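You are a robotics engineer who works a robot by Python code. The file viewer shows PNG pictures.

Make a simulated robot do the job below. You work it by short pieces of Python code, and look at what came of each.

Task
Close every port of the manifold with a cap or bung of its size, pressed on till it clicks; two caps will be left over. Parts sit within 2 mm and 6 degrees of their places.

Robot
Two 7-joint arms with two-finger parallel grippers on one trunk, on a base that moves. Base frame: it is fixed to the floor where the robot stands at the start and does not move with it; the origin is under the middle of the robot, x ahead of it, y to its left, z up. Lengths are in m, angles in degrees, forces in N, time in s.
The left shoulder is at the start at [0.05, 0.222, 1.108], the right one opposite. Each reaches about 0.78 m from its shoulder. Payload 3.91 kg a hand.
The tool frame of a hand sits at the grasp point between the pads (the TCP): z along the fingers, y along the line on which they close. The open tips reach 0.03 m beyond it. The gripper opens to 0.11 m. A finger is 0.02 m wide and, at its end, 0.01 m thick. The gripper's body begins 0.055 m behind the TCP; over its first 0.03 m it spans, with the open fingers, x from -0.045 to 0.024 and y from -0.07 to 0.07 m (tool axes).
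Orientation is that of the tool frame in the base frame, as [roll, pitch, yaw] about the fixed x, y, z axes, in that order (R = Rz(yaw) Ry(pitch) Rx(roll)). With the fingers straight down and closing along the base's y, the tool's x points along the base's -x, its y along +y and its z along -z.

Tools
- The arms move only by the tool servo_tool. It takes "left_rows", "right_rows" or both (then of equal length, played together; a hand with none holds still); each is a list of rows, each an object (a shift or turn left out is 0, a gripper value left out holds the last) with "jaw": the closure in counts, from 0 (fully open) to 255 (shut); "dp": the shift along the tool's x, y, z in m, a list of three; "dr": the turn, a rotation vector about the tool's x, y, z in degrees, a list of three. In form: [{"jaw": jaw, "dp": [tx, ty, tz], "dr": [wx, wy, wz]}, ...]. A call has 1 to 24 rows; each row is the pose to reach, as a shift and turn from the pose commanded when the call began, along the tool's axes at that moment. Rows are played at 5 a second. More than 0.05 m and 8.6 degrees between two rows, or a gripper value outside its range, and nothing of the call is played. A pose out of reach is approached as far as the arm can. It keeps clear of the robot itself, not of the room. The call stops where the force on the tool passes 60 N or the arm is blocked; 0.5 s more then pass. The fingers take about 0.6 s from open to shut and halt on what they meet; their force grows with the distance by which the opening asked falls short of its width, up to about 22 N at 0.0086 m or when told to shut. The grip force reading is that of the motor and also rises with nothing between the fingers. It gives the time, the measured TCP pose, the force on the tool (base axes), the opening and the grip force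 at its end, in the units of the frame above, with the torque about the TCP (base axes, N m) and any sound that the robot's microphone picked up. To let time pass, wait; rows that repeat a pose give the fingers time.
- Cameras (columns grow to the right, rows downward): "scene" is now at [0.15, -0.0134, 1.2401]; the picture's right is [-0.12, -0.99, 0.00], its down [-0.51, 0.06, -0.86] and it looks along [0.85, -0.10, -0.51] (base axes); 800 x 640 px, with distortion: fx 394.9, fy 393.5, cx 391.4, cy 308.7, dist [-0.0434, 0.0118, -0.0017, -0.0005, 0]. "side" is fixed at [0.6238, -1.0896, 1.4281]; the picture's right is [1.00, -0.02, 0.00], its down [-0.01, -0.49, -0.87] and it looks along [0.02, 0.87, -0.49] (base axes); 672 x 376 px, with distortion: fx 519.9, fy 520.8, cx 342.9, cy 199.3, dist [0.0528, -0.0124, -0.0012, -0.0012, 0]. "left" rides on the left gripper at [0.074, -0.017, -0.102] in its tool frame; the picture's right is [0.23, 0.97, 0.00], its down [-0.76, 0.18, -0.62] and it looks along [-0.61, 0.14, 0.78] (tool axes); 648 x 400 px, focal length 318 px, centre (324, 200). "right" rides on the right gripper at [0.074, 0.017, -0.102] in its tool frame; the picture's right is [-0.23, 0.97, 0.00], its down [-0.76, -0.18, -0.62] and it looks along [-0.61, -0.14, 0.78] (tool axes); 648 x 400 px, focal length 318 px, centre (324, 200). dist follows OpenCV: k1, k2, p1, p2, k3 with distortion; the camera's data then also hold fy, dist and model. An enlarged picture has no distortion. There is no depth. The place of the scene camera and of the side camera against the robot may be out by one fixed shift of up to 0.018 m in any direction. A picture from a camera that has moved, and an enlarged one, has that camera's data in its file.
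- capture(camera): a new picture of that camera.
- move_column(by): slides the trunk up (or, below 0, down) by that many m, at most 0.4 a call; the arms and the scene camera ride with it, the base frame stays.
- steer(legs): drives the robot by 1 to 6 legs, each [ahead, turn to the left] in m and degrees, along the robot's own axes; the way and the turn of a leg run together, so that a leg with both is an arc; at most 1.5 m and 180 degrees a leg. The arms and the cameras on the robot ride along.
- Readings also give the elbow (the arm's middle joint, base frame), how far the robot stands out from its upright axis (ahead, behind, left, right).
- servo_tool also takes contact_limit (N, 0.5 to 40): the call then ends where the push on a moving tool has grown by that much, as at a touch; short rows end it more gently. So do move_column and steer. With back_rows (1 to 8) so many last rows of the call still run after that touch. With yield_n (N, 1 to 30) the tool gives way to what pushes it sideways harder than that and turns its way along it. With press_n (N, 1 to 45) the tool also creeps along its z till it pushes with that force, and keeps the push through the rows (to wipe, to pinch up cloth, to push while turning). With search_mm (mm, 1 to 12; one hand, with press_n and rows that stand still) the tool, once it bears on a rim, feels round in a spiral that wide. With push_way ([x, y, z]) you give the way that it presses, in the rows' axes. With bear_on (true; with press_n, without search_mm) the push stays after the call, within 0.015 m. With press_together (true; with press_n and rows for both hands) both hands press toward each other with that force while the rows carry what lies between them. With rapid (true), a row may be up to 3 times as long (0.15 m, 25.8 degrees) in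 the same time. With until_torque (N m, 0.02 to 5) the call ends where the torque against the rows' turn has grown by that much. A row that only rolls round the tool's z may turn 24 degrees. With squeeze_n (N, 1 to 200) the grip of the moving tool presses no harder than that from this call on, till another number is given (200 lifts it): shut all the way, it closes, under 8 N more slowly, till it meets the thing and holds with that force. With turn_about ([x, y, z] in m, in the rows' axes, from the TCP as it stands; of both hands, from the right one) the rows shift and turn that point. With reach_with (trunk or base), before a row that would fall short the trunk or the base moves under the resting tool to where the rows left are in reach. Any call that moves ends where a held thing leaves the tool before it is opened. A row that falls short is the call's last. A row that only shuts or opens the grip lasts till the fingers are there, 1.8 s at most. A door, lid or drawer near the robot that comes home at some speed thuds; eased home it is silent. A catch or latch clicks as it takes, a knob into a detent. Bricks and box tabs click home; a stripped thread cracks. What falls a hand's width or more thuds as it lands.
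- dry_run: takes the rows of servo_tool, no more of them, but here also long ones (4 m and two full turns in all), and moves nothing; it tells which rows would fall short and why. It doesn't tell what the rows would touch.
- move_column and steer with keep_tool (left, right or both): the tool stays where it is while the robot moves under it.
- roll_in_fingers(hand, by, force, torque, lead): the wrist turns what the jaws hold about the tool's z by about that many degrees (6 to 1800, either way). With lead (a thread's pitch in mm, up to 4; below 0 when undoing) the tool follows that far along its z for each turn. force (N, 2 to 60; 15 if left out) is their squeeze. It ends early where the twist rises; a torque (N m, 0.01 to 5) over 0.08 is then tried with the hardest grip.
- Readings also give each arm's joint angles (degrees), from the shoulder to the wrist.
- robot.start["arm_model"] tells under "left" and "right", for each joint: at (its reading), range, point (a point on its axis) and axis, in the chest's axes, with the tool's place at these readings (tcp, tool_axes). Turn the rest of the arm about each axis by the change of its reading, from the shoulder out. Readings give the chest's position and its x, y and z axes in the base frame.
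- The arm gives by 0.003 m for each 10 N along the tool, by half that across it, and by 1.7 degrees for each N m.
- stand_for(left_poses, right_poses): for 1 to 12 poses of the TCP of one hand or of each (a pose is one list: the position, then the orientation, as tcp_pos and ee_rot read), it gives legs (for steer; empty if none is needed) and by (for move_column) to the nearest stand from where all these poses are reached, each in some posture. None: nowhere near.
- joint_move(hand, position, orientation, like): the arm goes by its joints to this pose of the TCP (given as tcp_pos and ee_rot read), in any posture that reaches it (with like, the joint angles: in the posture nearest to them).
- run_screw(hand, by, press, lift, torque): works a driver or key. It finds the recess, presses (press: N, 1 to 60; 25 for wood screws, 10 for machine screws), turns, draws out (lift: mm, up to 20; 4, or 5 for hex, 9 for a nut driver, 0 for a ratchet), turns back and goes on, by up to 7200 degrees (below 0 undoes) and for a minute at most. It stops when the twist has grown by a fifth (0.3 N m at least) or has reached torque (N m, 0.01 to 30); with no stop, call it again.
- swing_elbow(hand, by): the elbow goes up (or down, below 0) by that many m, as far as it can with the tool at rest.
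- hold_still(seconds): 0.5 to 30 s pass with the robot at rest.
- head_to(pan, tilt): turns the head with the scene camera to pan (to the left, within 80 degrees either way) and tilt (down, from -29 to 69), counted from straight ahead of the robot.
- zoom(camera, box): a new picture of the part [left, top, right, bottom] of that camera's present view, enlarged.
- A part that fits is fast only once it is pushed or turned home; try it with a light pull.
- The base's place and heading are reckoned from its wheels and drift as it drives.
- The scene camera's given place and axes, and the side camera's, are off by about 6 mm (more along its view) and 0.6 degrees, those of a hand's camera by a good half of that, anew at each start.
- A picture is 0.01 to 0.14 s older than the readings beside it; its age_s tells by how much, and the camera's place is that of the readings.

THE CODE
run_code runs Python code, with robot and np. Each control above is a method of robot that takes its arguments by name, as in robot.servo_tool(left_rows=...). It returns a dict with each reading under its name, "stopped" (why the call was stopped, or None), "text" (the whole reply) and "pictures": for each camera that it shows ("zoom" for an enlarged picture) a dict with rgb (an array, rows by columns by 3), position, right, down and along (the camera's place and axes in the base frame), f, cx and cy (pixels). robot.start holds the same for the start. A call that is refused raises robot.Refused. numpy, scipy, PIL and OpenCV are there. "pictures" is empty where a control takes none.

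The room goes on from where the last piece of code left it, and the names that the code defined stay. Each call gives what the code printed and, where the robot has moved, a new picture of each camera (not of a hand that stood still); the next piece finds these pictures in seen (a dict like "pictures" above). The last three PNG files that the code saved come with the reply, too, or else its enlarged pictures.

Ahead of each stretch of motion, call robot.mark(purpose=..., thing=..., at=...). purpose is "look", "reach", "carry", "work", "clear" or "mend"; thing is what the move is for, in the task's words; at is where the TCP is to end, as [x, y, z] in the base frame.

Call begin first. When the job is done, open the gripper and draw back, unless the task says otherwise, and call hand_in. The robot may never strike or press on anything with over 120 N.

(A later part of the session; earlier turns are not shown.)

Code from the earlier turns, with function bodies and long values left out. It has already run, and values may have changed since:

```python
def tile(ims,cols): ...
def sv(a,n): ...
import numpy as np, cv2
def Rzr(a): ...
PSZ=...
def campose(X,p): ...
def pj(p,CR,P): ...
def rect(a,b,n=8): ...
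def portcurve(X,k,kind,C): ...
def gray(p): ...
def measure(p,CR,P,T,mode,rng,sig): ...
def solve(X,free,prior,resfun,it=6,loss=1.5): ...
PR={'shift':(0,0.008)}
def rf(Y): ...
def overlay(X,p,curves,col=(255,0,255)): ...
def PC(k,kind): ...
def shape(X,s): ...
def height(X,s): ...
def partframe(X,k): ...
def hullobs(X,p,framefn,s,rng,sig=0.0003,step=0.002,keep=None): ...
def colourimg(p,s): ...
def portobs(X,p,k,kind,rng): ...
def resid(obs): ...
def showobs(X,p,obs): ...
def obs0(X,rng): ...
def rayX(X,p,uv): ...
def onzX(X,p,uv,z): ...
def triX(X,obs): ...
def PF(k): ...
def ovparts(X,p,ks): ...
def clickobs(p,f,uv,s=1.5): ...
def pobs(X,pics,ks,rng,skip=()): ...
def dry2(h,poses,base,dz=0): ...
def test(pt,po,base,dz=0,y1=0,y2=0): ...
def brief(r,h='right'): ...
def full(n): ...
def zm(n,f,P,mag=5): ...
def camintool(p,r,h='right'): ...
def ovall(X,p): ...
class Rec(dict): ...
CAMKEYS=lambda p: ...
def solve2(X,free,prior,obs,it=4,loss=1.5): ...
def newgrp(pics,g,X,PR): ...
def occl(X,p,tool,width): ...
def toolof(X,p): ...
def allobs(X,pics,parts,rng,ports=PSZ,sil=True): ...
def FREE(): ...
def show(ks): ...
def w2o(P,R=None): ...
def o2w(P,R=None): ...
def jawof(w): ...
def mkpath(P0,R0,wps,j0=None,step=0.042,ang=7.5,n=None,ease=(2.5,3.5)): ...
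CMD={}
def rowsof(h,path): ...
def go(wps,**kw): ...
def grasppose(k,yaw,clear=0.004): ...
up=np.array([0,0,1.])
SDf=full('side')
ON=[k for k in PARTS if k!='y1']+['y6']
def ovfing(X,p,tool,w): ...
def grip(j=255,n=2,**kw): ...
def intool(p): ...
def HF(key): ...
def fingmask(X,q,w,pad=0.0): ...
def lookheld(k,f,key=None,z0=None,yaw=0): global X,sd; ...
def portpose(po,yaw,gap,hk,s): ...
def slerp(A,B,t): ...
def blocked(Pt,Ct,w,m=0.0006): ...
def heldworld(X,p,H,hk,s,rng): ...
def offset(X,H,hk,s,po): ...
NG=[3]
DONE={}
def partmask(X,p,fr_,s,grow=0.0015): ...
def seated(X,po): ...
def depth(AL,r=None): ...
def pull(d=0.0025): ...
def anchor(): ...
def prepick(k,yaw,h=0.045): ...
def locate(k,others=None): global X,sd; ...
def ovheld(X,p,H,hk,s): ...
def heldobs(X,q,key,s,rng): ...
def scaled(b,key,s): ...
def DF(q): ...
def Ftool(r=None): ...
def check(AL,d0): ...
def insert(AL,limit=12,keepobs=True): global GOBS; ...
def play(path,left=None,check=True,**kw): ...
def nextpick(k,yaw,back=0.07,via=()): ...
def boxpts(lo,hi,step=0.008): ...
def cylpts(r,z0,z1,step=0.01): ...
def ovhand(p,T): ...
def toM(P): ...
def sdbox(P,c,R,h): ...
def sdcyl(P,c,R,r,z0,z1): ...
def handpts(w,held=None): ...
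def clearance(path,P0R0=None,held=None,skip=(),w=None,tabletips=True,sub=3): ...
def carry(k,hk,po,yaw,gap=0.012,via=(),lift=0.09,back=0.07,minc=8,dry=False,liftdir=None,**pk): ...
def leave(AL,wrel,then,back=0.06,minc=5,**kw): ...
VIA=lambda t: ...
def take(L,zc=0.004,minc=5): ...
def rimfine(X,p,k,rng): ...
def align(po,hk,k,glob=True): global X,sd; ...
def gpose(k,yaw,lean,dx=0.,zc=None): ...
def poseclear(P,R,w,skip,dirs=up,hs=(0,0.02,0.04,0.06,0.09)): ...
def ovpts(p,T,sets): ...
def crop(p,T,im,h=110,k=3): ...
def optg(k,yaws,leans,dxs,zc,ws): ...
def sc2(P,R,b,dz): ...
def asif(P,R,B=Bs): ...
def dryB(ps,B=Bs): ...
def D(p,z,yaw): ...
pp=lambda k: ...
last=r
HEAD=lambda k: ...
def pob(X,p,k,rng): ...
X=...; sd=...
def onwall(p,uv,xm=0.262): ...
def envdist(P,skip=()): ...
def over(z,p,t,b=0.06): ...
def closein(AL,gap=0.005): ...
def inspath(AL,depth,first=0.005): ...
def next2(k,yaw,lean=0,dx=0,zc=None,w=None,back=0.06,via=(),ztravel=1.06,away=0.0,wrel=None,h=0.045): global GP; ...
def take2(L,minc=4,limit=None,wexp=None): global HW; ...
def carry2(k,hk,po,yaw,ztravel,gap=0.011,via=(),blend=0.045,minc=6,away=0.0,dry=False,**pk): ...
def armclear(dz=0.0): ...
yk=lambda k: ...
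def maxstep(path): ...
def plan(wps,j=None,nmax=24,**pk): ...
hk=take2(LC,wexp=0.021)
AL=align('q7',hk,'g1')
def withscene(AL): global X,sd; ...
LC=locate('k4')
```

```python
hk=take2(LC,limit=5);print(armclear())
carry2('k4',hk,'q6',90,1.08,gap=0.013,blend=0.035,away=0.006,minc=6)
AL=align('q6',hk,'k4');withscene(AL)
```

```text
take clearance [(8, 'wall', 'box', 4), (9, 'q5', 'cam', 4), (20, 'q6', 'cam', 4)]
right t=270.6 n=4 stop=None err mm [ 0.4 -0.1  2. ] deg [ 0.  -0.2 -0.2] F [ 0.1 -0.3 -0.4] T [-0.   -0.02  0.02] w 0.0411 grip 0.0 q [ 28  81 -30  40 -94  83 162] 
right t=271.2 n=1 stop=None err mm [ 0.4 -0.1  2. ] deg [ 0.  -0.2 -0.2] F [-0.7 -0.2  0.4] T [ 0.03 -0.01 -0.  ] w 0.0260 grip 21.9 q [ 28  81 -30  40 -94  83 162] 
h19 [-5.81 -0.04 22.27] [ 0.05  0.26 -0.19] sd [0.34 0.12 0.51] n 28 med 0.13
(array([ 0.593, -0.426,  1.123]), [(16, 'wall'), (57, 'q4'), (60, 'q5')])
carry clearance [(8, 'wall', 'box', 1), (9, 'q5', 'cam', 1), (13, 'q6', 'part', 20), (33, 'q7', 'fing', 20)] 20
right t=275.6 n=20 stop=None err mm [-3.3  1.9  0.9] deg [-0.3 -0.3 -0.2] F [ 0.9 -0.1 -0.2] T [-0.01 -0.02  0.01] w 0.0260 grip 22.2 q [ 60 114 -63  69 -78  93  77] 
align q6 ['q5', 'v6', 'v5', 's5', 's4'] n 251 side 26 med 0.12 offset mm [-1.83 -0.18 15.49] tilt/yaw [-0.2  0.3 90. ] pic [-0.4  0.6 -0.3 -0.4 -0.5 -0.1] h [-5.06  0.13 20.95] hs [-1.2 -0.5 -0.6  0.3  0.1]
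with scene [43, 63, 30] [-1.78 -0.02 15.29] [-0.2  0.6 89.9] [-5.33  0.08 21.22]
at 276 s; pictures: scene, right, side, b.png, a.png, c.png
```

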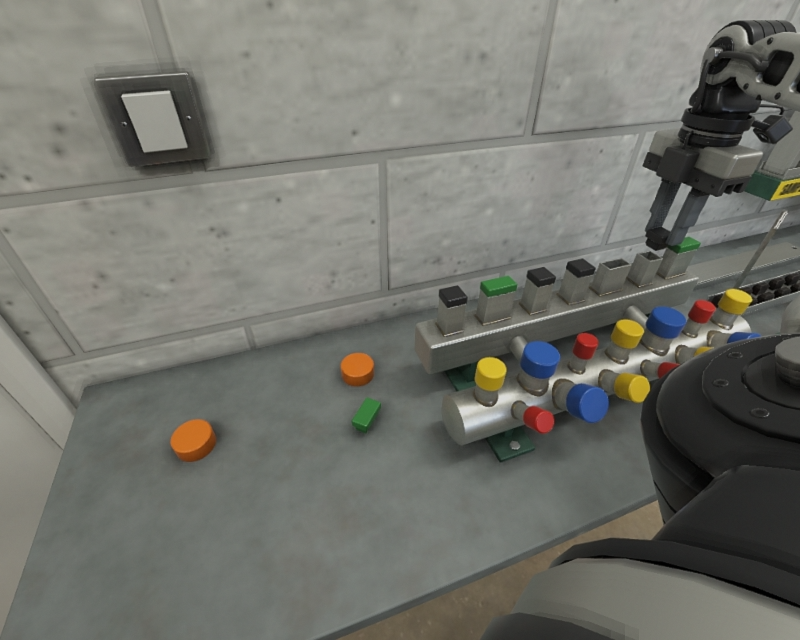

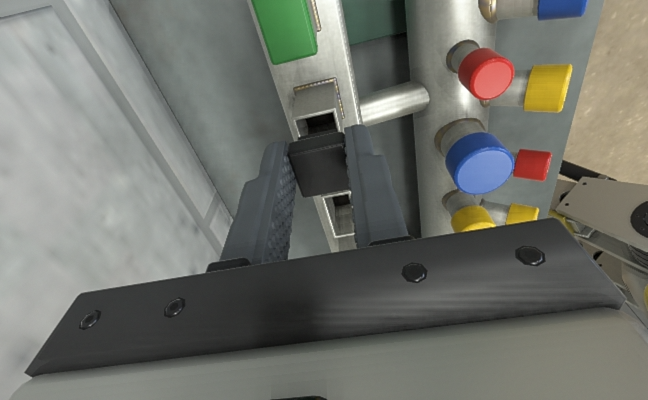

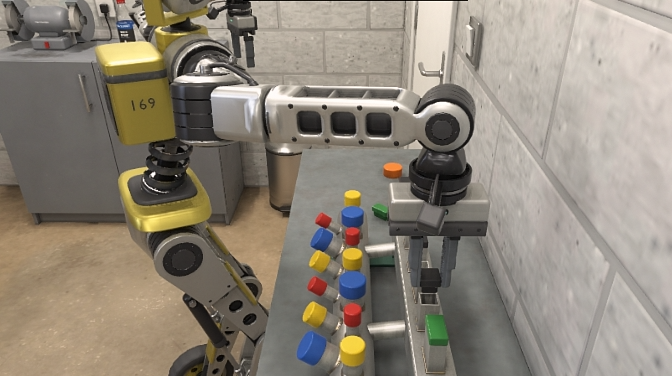

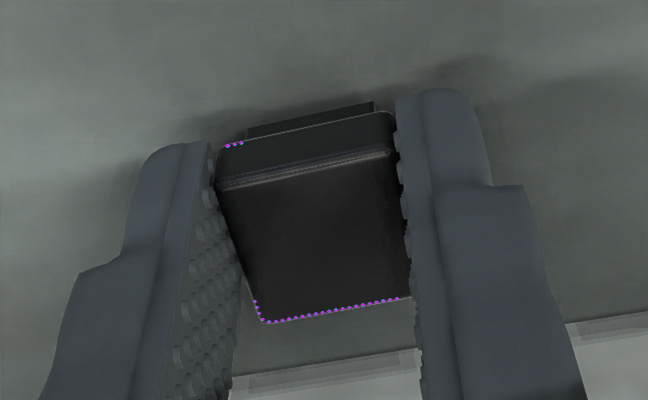

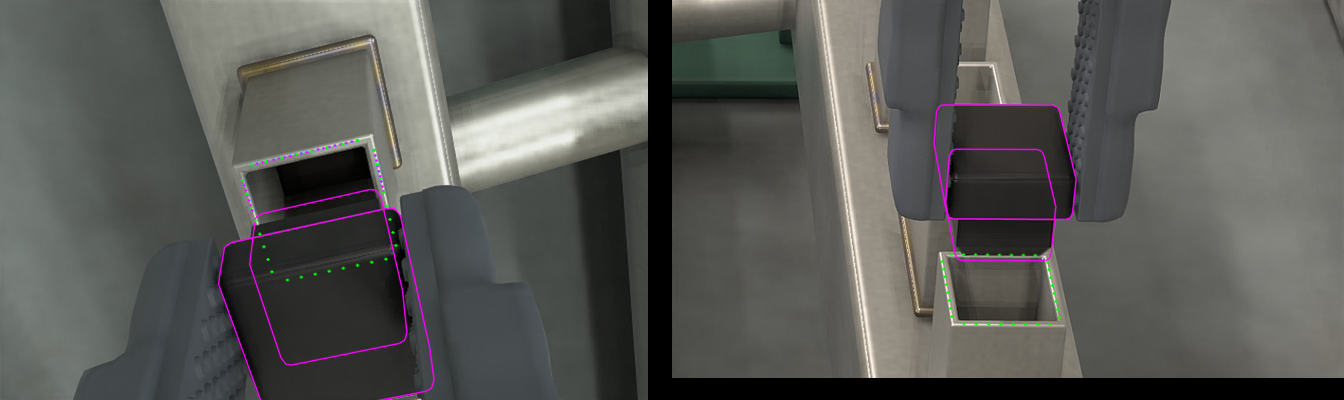

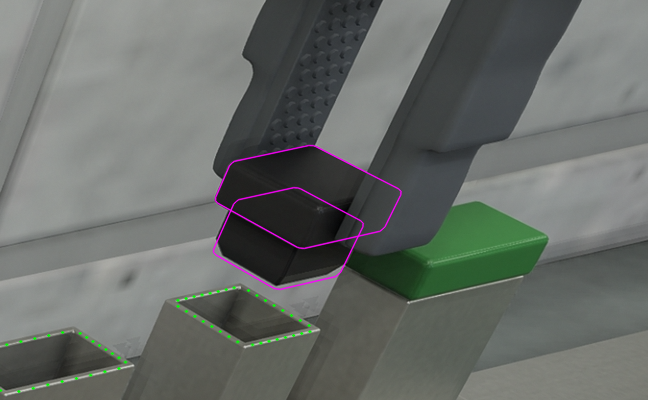

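```python
insert(AL)
print(yk('g2'),poseclear(*gpose('g2',yk('g2')+90,0,0,0.016),0.039,('g2',)))
next2('g2',yk('g2')+90,0,0,0.016,w=0.039,back=0.055,ztravel=1.07)
LC=locate('g2');print(armclear(),armclear(-0.045))
```

```text
right t=277.8 n=7 stop=contact(row 7) err mm [-0.   1.6  6.6] deg [ 0.  -0.1 -0.4] F [-1.4  2.4  0.2] T [-0.   -0.02  0.01] w 0.0260 grip 22.1 q [ 60 114 -68  70 -77  88  77] snap
depth [13.4 -1.6  0.2] heard snap
right t=278.3 n=2 stop=None err mm [-0.1  1.6 -2.1] deg [ 0.  -0.1 -0.4] F [-2.7  3.9  4.4] T [ 0.12 -0.02  0.06] w 0.0260 grip 22.5 q [ 60 114 -68  70 -77  88  77] 
pull 4.4 [13.4 -1.6  0.2]
44.00080070456699 [(np.float64(20.9), 'q1', 'cam'), (np.float64(39.8), 'o2', 'fing')]
leave clearance [(6, 'q6', 'fing', 2), (30, 'q7', 'fing', 2), (37, 'g2', 'fing', 21), (38, 'q1', 'fing', 13), (39, 'q2', 'fing', 12)] 21
right t=283.5 n=21 stop=None err mm [0.7 0.4 1.2] deg [ 0.1 -0.1 -0. ] F [ 0.2  0.9 -0.7] T [ 0.01 -0.02  0.01] w 0.0383 grip 0.2 q [  52   71  -55  124 -100   96  121] 
locate g2 with [] n 54 med 0.18 moved mm [0.1 0.1 5.1] pic [-0.6 -0.7  0.  -0.3  0.3  0.1] hand-cmd [ 0.5 -2.2  1. ]
(array([ 0.635, -0.388,  1.108]), [(75, 'v3'), (77, 'v4'), (82, 'q1')]) (array([ 0.635, -0.388,  1.085]), [(51, 'q1'), (52, 'v3'), (56, 'v2')])
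at 284 s; pictures: scene, right, side, a.png
```

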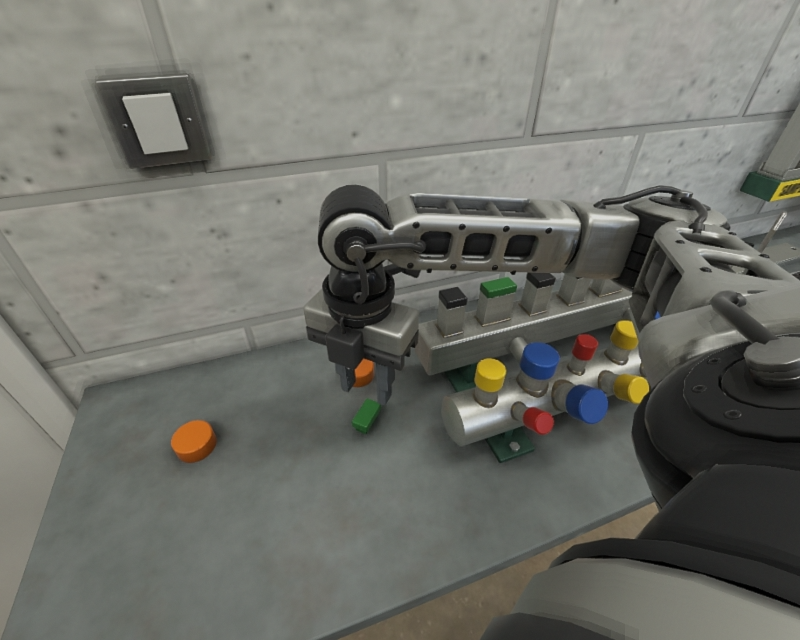

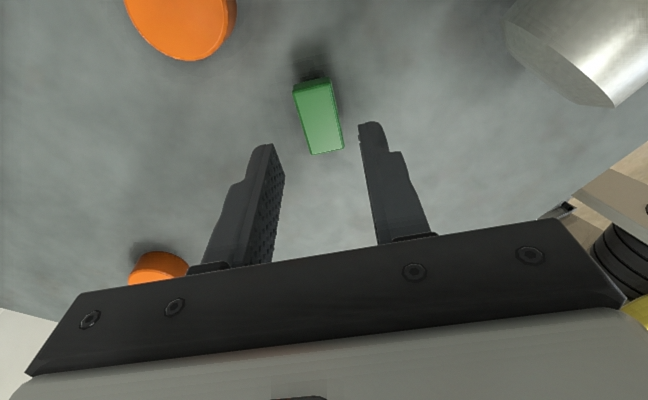

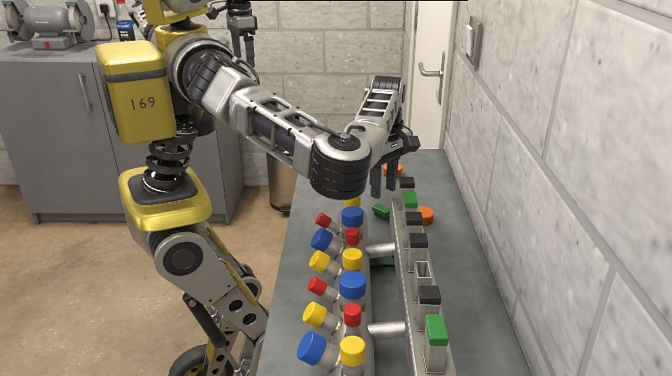

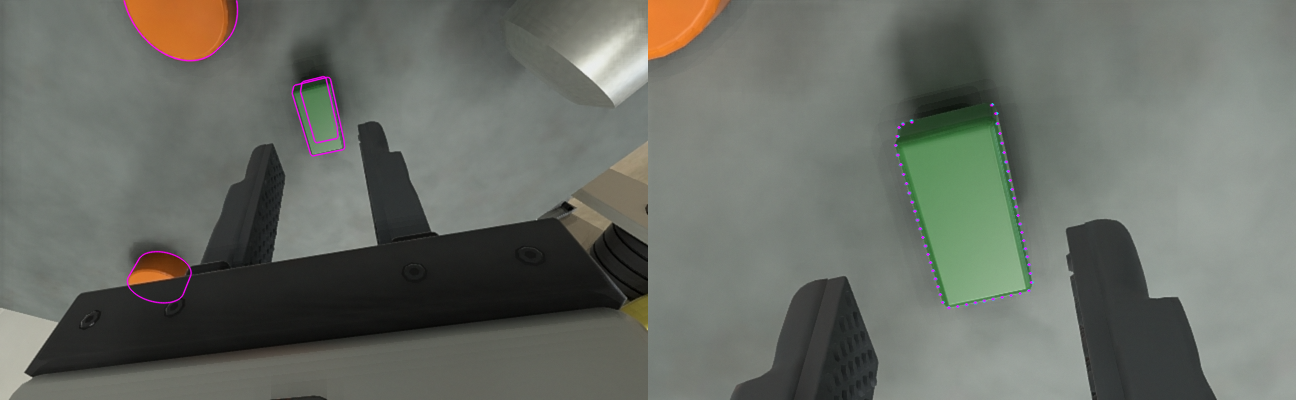

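```python
hk=take2(LC,wexp=0.021)
carry2('g2',hk,'q5',180,1.085,gap=0.013,blend=0.06)
AL=align('q5',hk,'g2');AL['w']=HW;withscene(AL)
```

```text
take clearance [(21, 'q1', 'cam', 4), (40, 'o2', 'fing', 4), (40, 'tube', 'rail', 4)]
right t=284.7 n=4 stop=None err mm [ 1.7 -2.3  0.8] deg [ 0.1 -0.   0. ] F [0.6 0.3 0.4] T [-0.02  0.01 -0.03] w 0.0383 grip 0.0 q [  47   70  -58  122 -106   89  120] 
right t=285.3 n=1 stop=None err mm [ 1.6 -2.1  0.7] deg [ 0.1 -0.   0. ] F [ 0.2  0.5 -0. ] T [-0.03 -0.01  0.03] w 0.0209 grip 21.9 q [  47   70  -58  122 -106   89  120] 
h20 [-1.96 -0.01 21.22] [  0.06   0.21 -90.26] sd [0.19 0.09 0.34] n 41 med 0.16
carry clearance [(13, 'q5', 'part', 19), (23, 'q1', 'cam', 1), (33, 'q4', 'part', 19), (33, 'q6', 'part', 19)] 19
right t=289.4 n=19 stop=None err mm [-0.6 -0.6  1.1] deg [ 0.   0.2 -0.1] F [-0.3 -0.5  0.1] T [-0.02 -0.01 -0.01] w 0.0209 grip 22.2 q [ 66 115 -64  84 -81  95  91] 
align q5 ['v5', 'v4', 's4', 's3'] n 251 side 33 med 0.11 offset mm [-0.11 -1.58 13.52] tilt/yaw [  0.3  -0.1 179.8] pic [ 0.7  0.3  0.2  0.  -0.2  0.1] h [-1.96 -0.02 21.37] hs [-1.2 -0.5 -0.6  0.3  0.1]
with scene [44, 26] [-0.1  -1.5  13.46] [  0.3  -0.2 179.8] [-2.02 -0.04 21.46]
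at 289 s; pictures: scene, right, side, b.png, a.png, c.png
```

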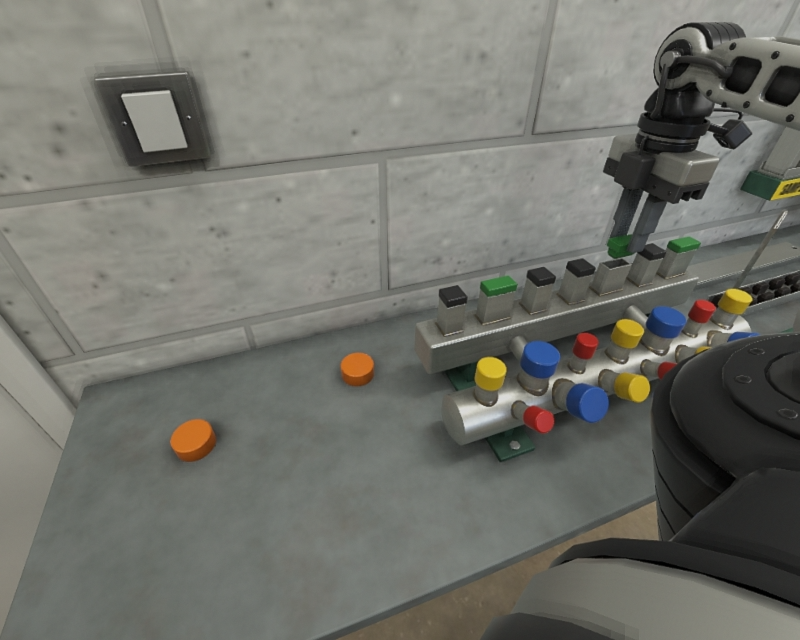

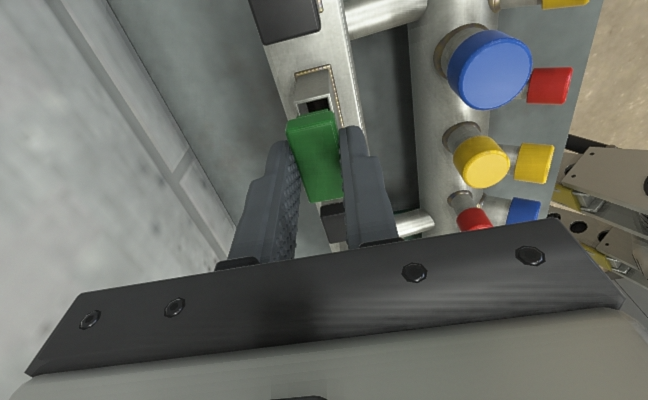

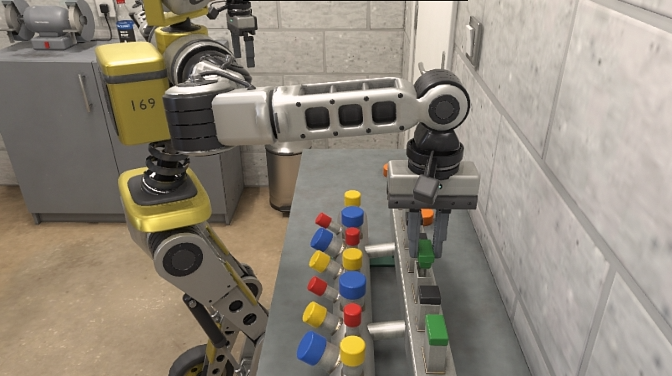

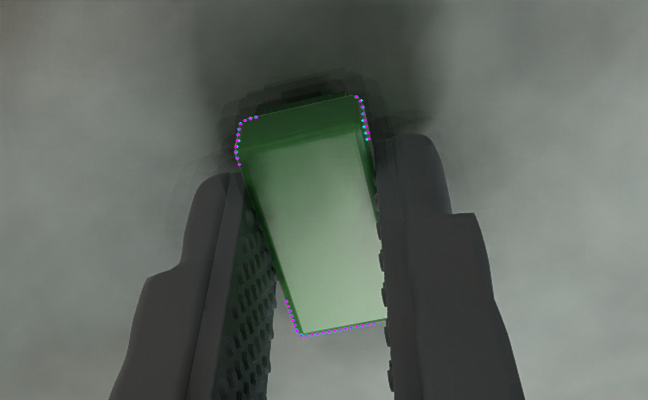

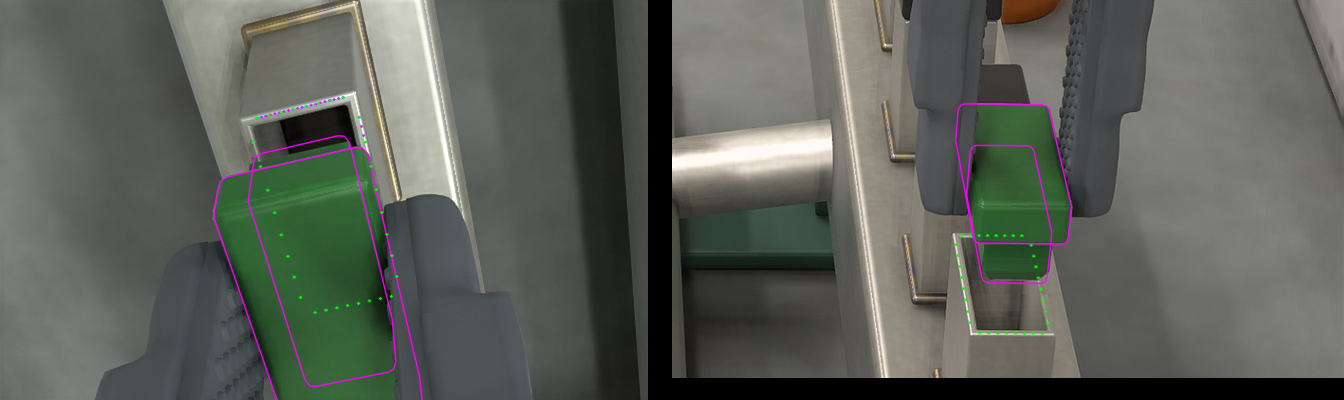

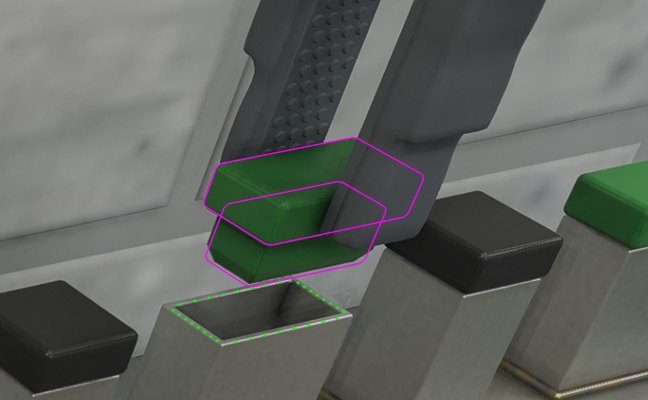

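```python
insert(AL)
Pw,Rw=o2w(*CMD['right']);Pf=np.array([0.53,-0.56,1.10])
robot.mark(purpose='clear',thing='green oblong bung',at=[float(v) for v in w2o(Pf)])
r=leave(AL,0.036,[(Pf,Rw,0,0)],back=0.075)
print(sorted(DONE),len(DONE),ON)
```

```text
right t=291.6 n=7 stop=contact(row 7) err mm [ 0.2 -0.9  6.6] deg [-0.  -0.3 -0.2] F [-2.3  2.6 -1.3] T [-0.02 -0.02  0.01] w 0.0209 grip 22.2 q [ 66 115 -69  86 -80  90  91] snap
depth [13.4  1.  -0.2] heard snap
right t=292.0 n=2 stop=None err mm [ 0.  -0.9 -2.3] deg [-0.  -0.4 -0.1] F [-1.6  0.4  5.6] T [-0.01 -0.02  0.02] w 0.0209 grip 22.0 q [ 66 115 -69  86 -80  90  91] 
pull 5.6 [13.4  1.  -0.1]
leave clearance [(7, 'q5', 'fing', 1), (40, 'q6', 'fing', 2), (41, 'q4', 'fing', 1), (53, 'sqtube', 'fing', 1), (56, 'v5', 'fing', 1)] 11
right t=295.5 n=11 stop=None err mm [-0.9 -0.6  0.6] deg [ 0.1 -0.3 -0.1] F [-0.1  0.3 -0.4] T [ 0.01 -0.03 -0.01] w 0.1084 grip 0.1 q [ 91 147 -66  99 -87 115  72] 
['q1', 'q2', 'q3', 'q4', 'q5', 'q6', 'q7', 's1', 's2', 's3', 's4', 's5', 's6', 'v1', 'v2', 'v3', 'v4', 'v5', 'v6', 'v7'] 20 ['o1', 'o2']
at 296 s; pictures: scene, right, side
```

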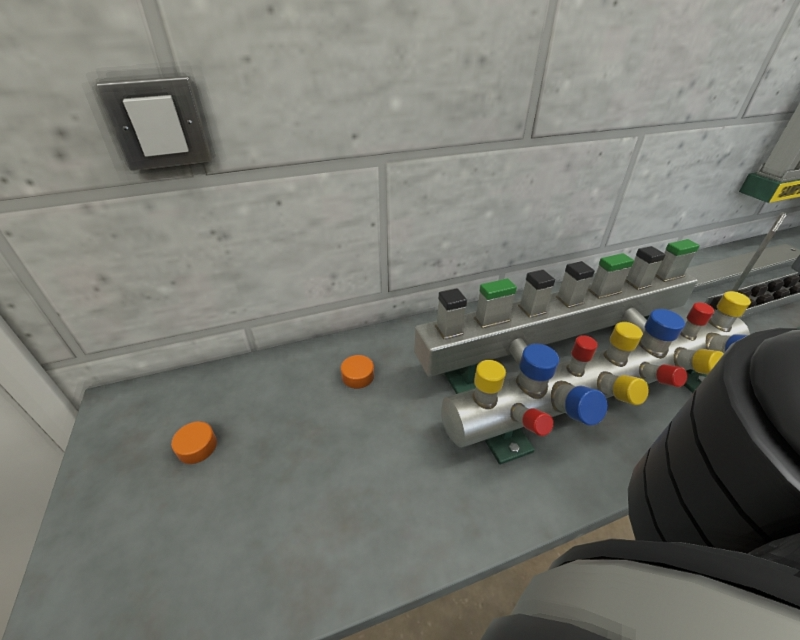

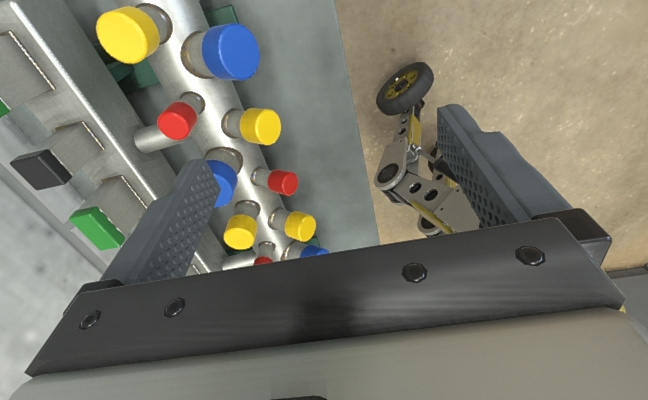

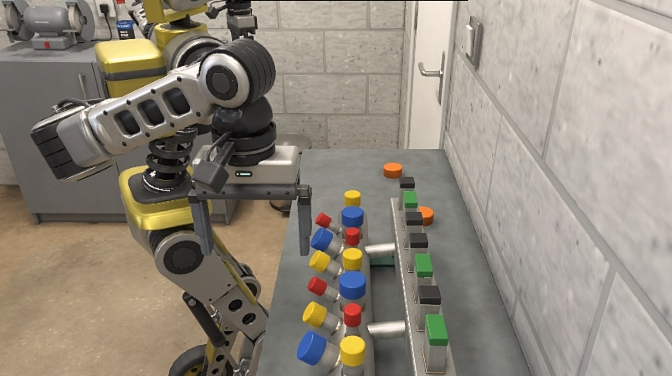

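```python
Fs=full('scene');NG[0]+=1;g='a%d'%NG[0];X['pic'+g]=np.zeros(6);PR['pic'+g]=(0,np.array([0.0007]*3+[0.001]*3))
ZS={};ZC={}
for q in PSZ:
    c=seated(X,q)[0];ZS[q]=zm('side',SDf,c-up*0.008,6);ZC[q]=zm('scene',Fs,c-up*0.008,6);ZC[q]['grp']=g
ZO=[zm('scene',Fs,partframe(X,k)[0],6) for k in('o1','o2')]
for p in ZO: p['grp']=g
X1=dict(X);pr=dict(PR)
for q in PSZ: pr['d_'+q]=(0,np.array([.003,.003,.003,.1,.1,1e-4 if q[0]!='q' else .1]))
for i,rng in enumerate((0.003,0.002,0.001)):
    ob=[pob(X1,p,k,rng) for p,k in zip(ZO,('o1','o2'))]
    for q in PSZ:
        for p in(ZS[q],ZC[q]):
            if p is ZC[q] and q in('s5','s6'): continue
            ob.append(hullobs(X1,p,DF(q),PSZ[q],rng,step=0.0015,keep=(lambda Lp,Pw,C:Lp[:,2]>-0.0105) if q[0]=='q' else None))
    ob=[o for o in ob if o];X1,sd1,r_=solve2(X1,['pic'+g]+(['d_'+q for q in PSZ] if i else []),pr,ob)
for q in PSZ: d=X1['d_'+q];print(q,DONE[q][0],'mm',np.round(d[:3]*1000,1),'deg',np.round(np.degrees(d[3:]),1))
a=zm('scene',Fs,(0.69,-0.39,0.97),2.3);b=zm('side',SDf,(0.68,-0.46,0.96),1.9);sv(a['rgb'],'a.png');sv(b['rgb'],'b.png')
```

```text
v1 y mm [ 0.2 -0.1  0.2] deg [ 0.2 -0.  -0. ]
v2 b mm [ 0.2 -0.1  0.2] deg [-0.4 -0.2 -0. ]
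v3 r mm [ 0.2 -0.2  0.2] deg [0.3 0.1 0. ]
v4 y mm [ 0.1 -0.2  0.2] deg [ 0.2 -0.2  0. ]
v5 b mm [ 0.2 -0.1  0.2] deg [ 0.1 -0.2 -0. ]
v6 r mm [0.1 0.  0.3] deg [-0.8 -0.3  0. ]
v7 y mm [ 0.  -0.   0.3] deg [-0.9 -0.6 -0. ]
s1 r mm [-0.2 -0.2  0.3] deg [ 0.8 -0.7  0. ]
s2 b mm [-0.2  0.   0.3] deg [ 0.2 -0.7 -0. ]
s3 y mm [-0.2 -0.1  0.2] deg [ 0.4 -0.5  0. ]
s4 r mm [-0.2 -0.   0.3] deg [ 0.4 -0.4  0. ]
s5 y mm [-0.5  0.5  0. ] deg [ 0.5 -0.3 -0. ]
s6 b mm [-1.   0.7 -0.1] deg [ 0.4 -0.5 -0. ]
q1 k mm [0.3 0.1 0.3] deg [0.  0.2 0.2]
q2 g mm [0.3 0.1 0.4] deg [0.2 0.1 0.2]
q3 k mm [0.2 0.1 0.3] deg [-0.3 -0.4  0.6]
q4 k mm [ 0.3 -0.   0.3] deg [ 0.1 -0.   0.4]
q5 g mm [ 0.3 -0.1  0.4] deg [ 0.2  0.4 -0.2]
q6 k mm [0.3 0.1 0.3] deg [-0.5 -0.  -0.2]
q7 g mm [ 0.3 -0.1  0.4] deg [0.1 0.6 0. ]
at 296 s; pictures: a.png, b.png
```

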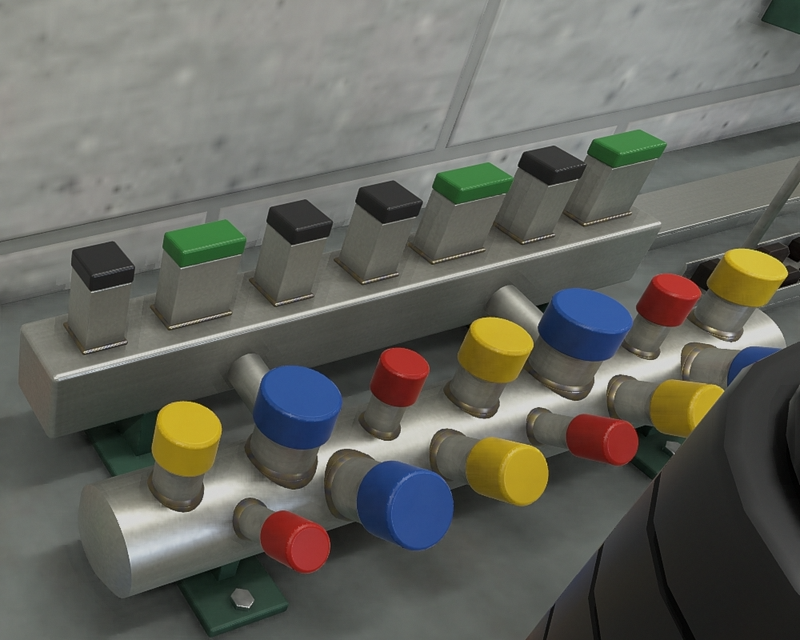

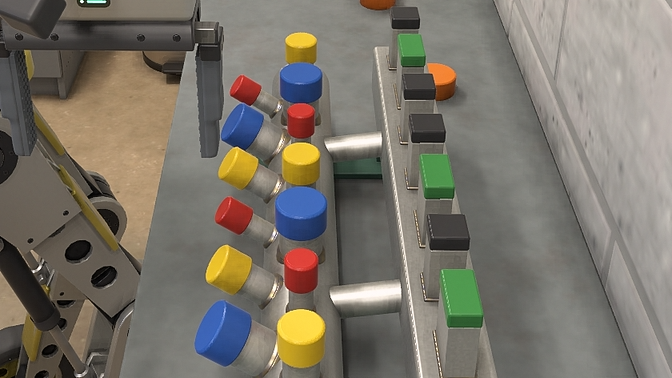

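Request:
hand_in()

```text
Handed in.
```

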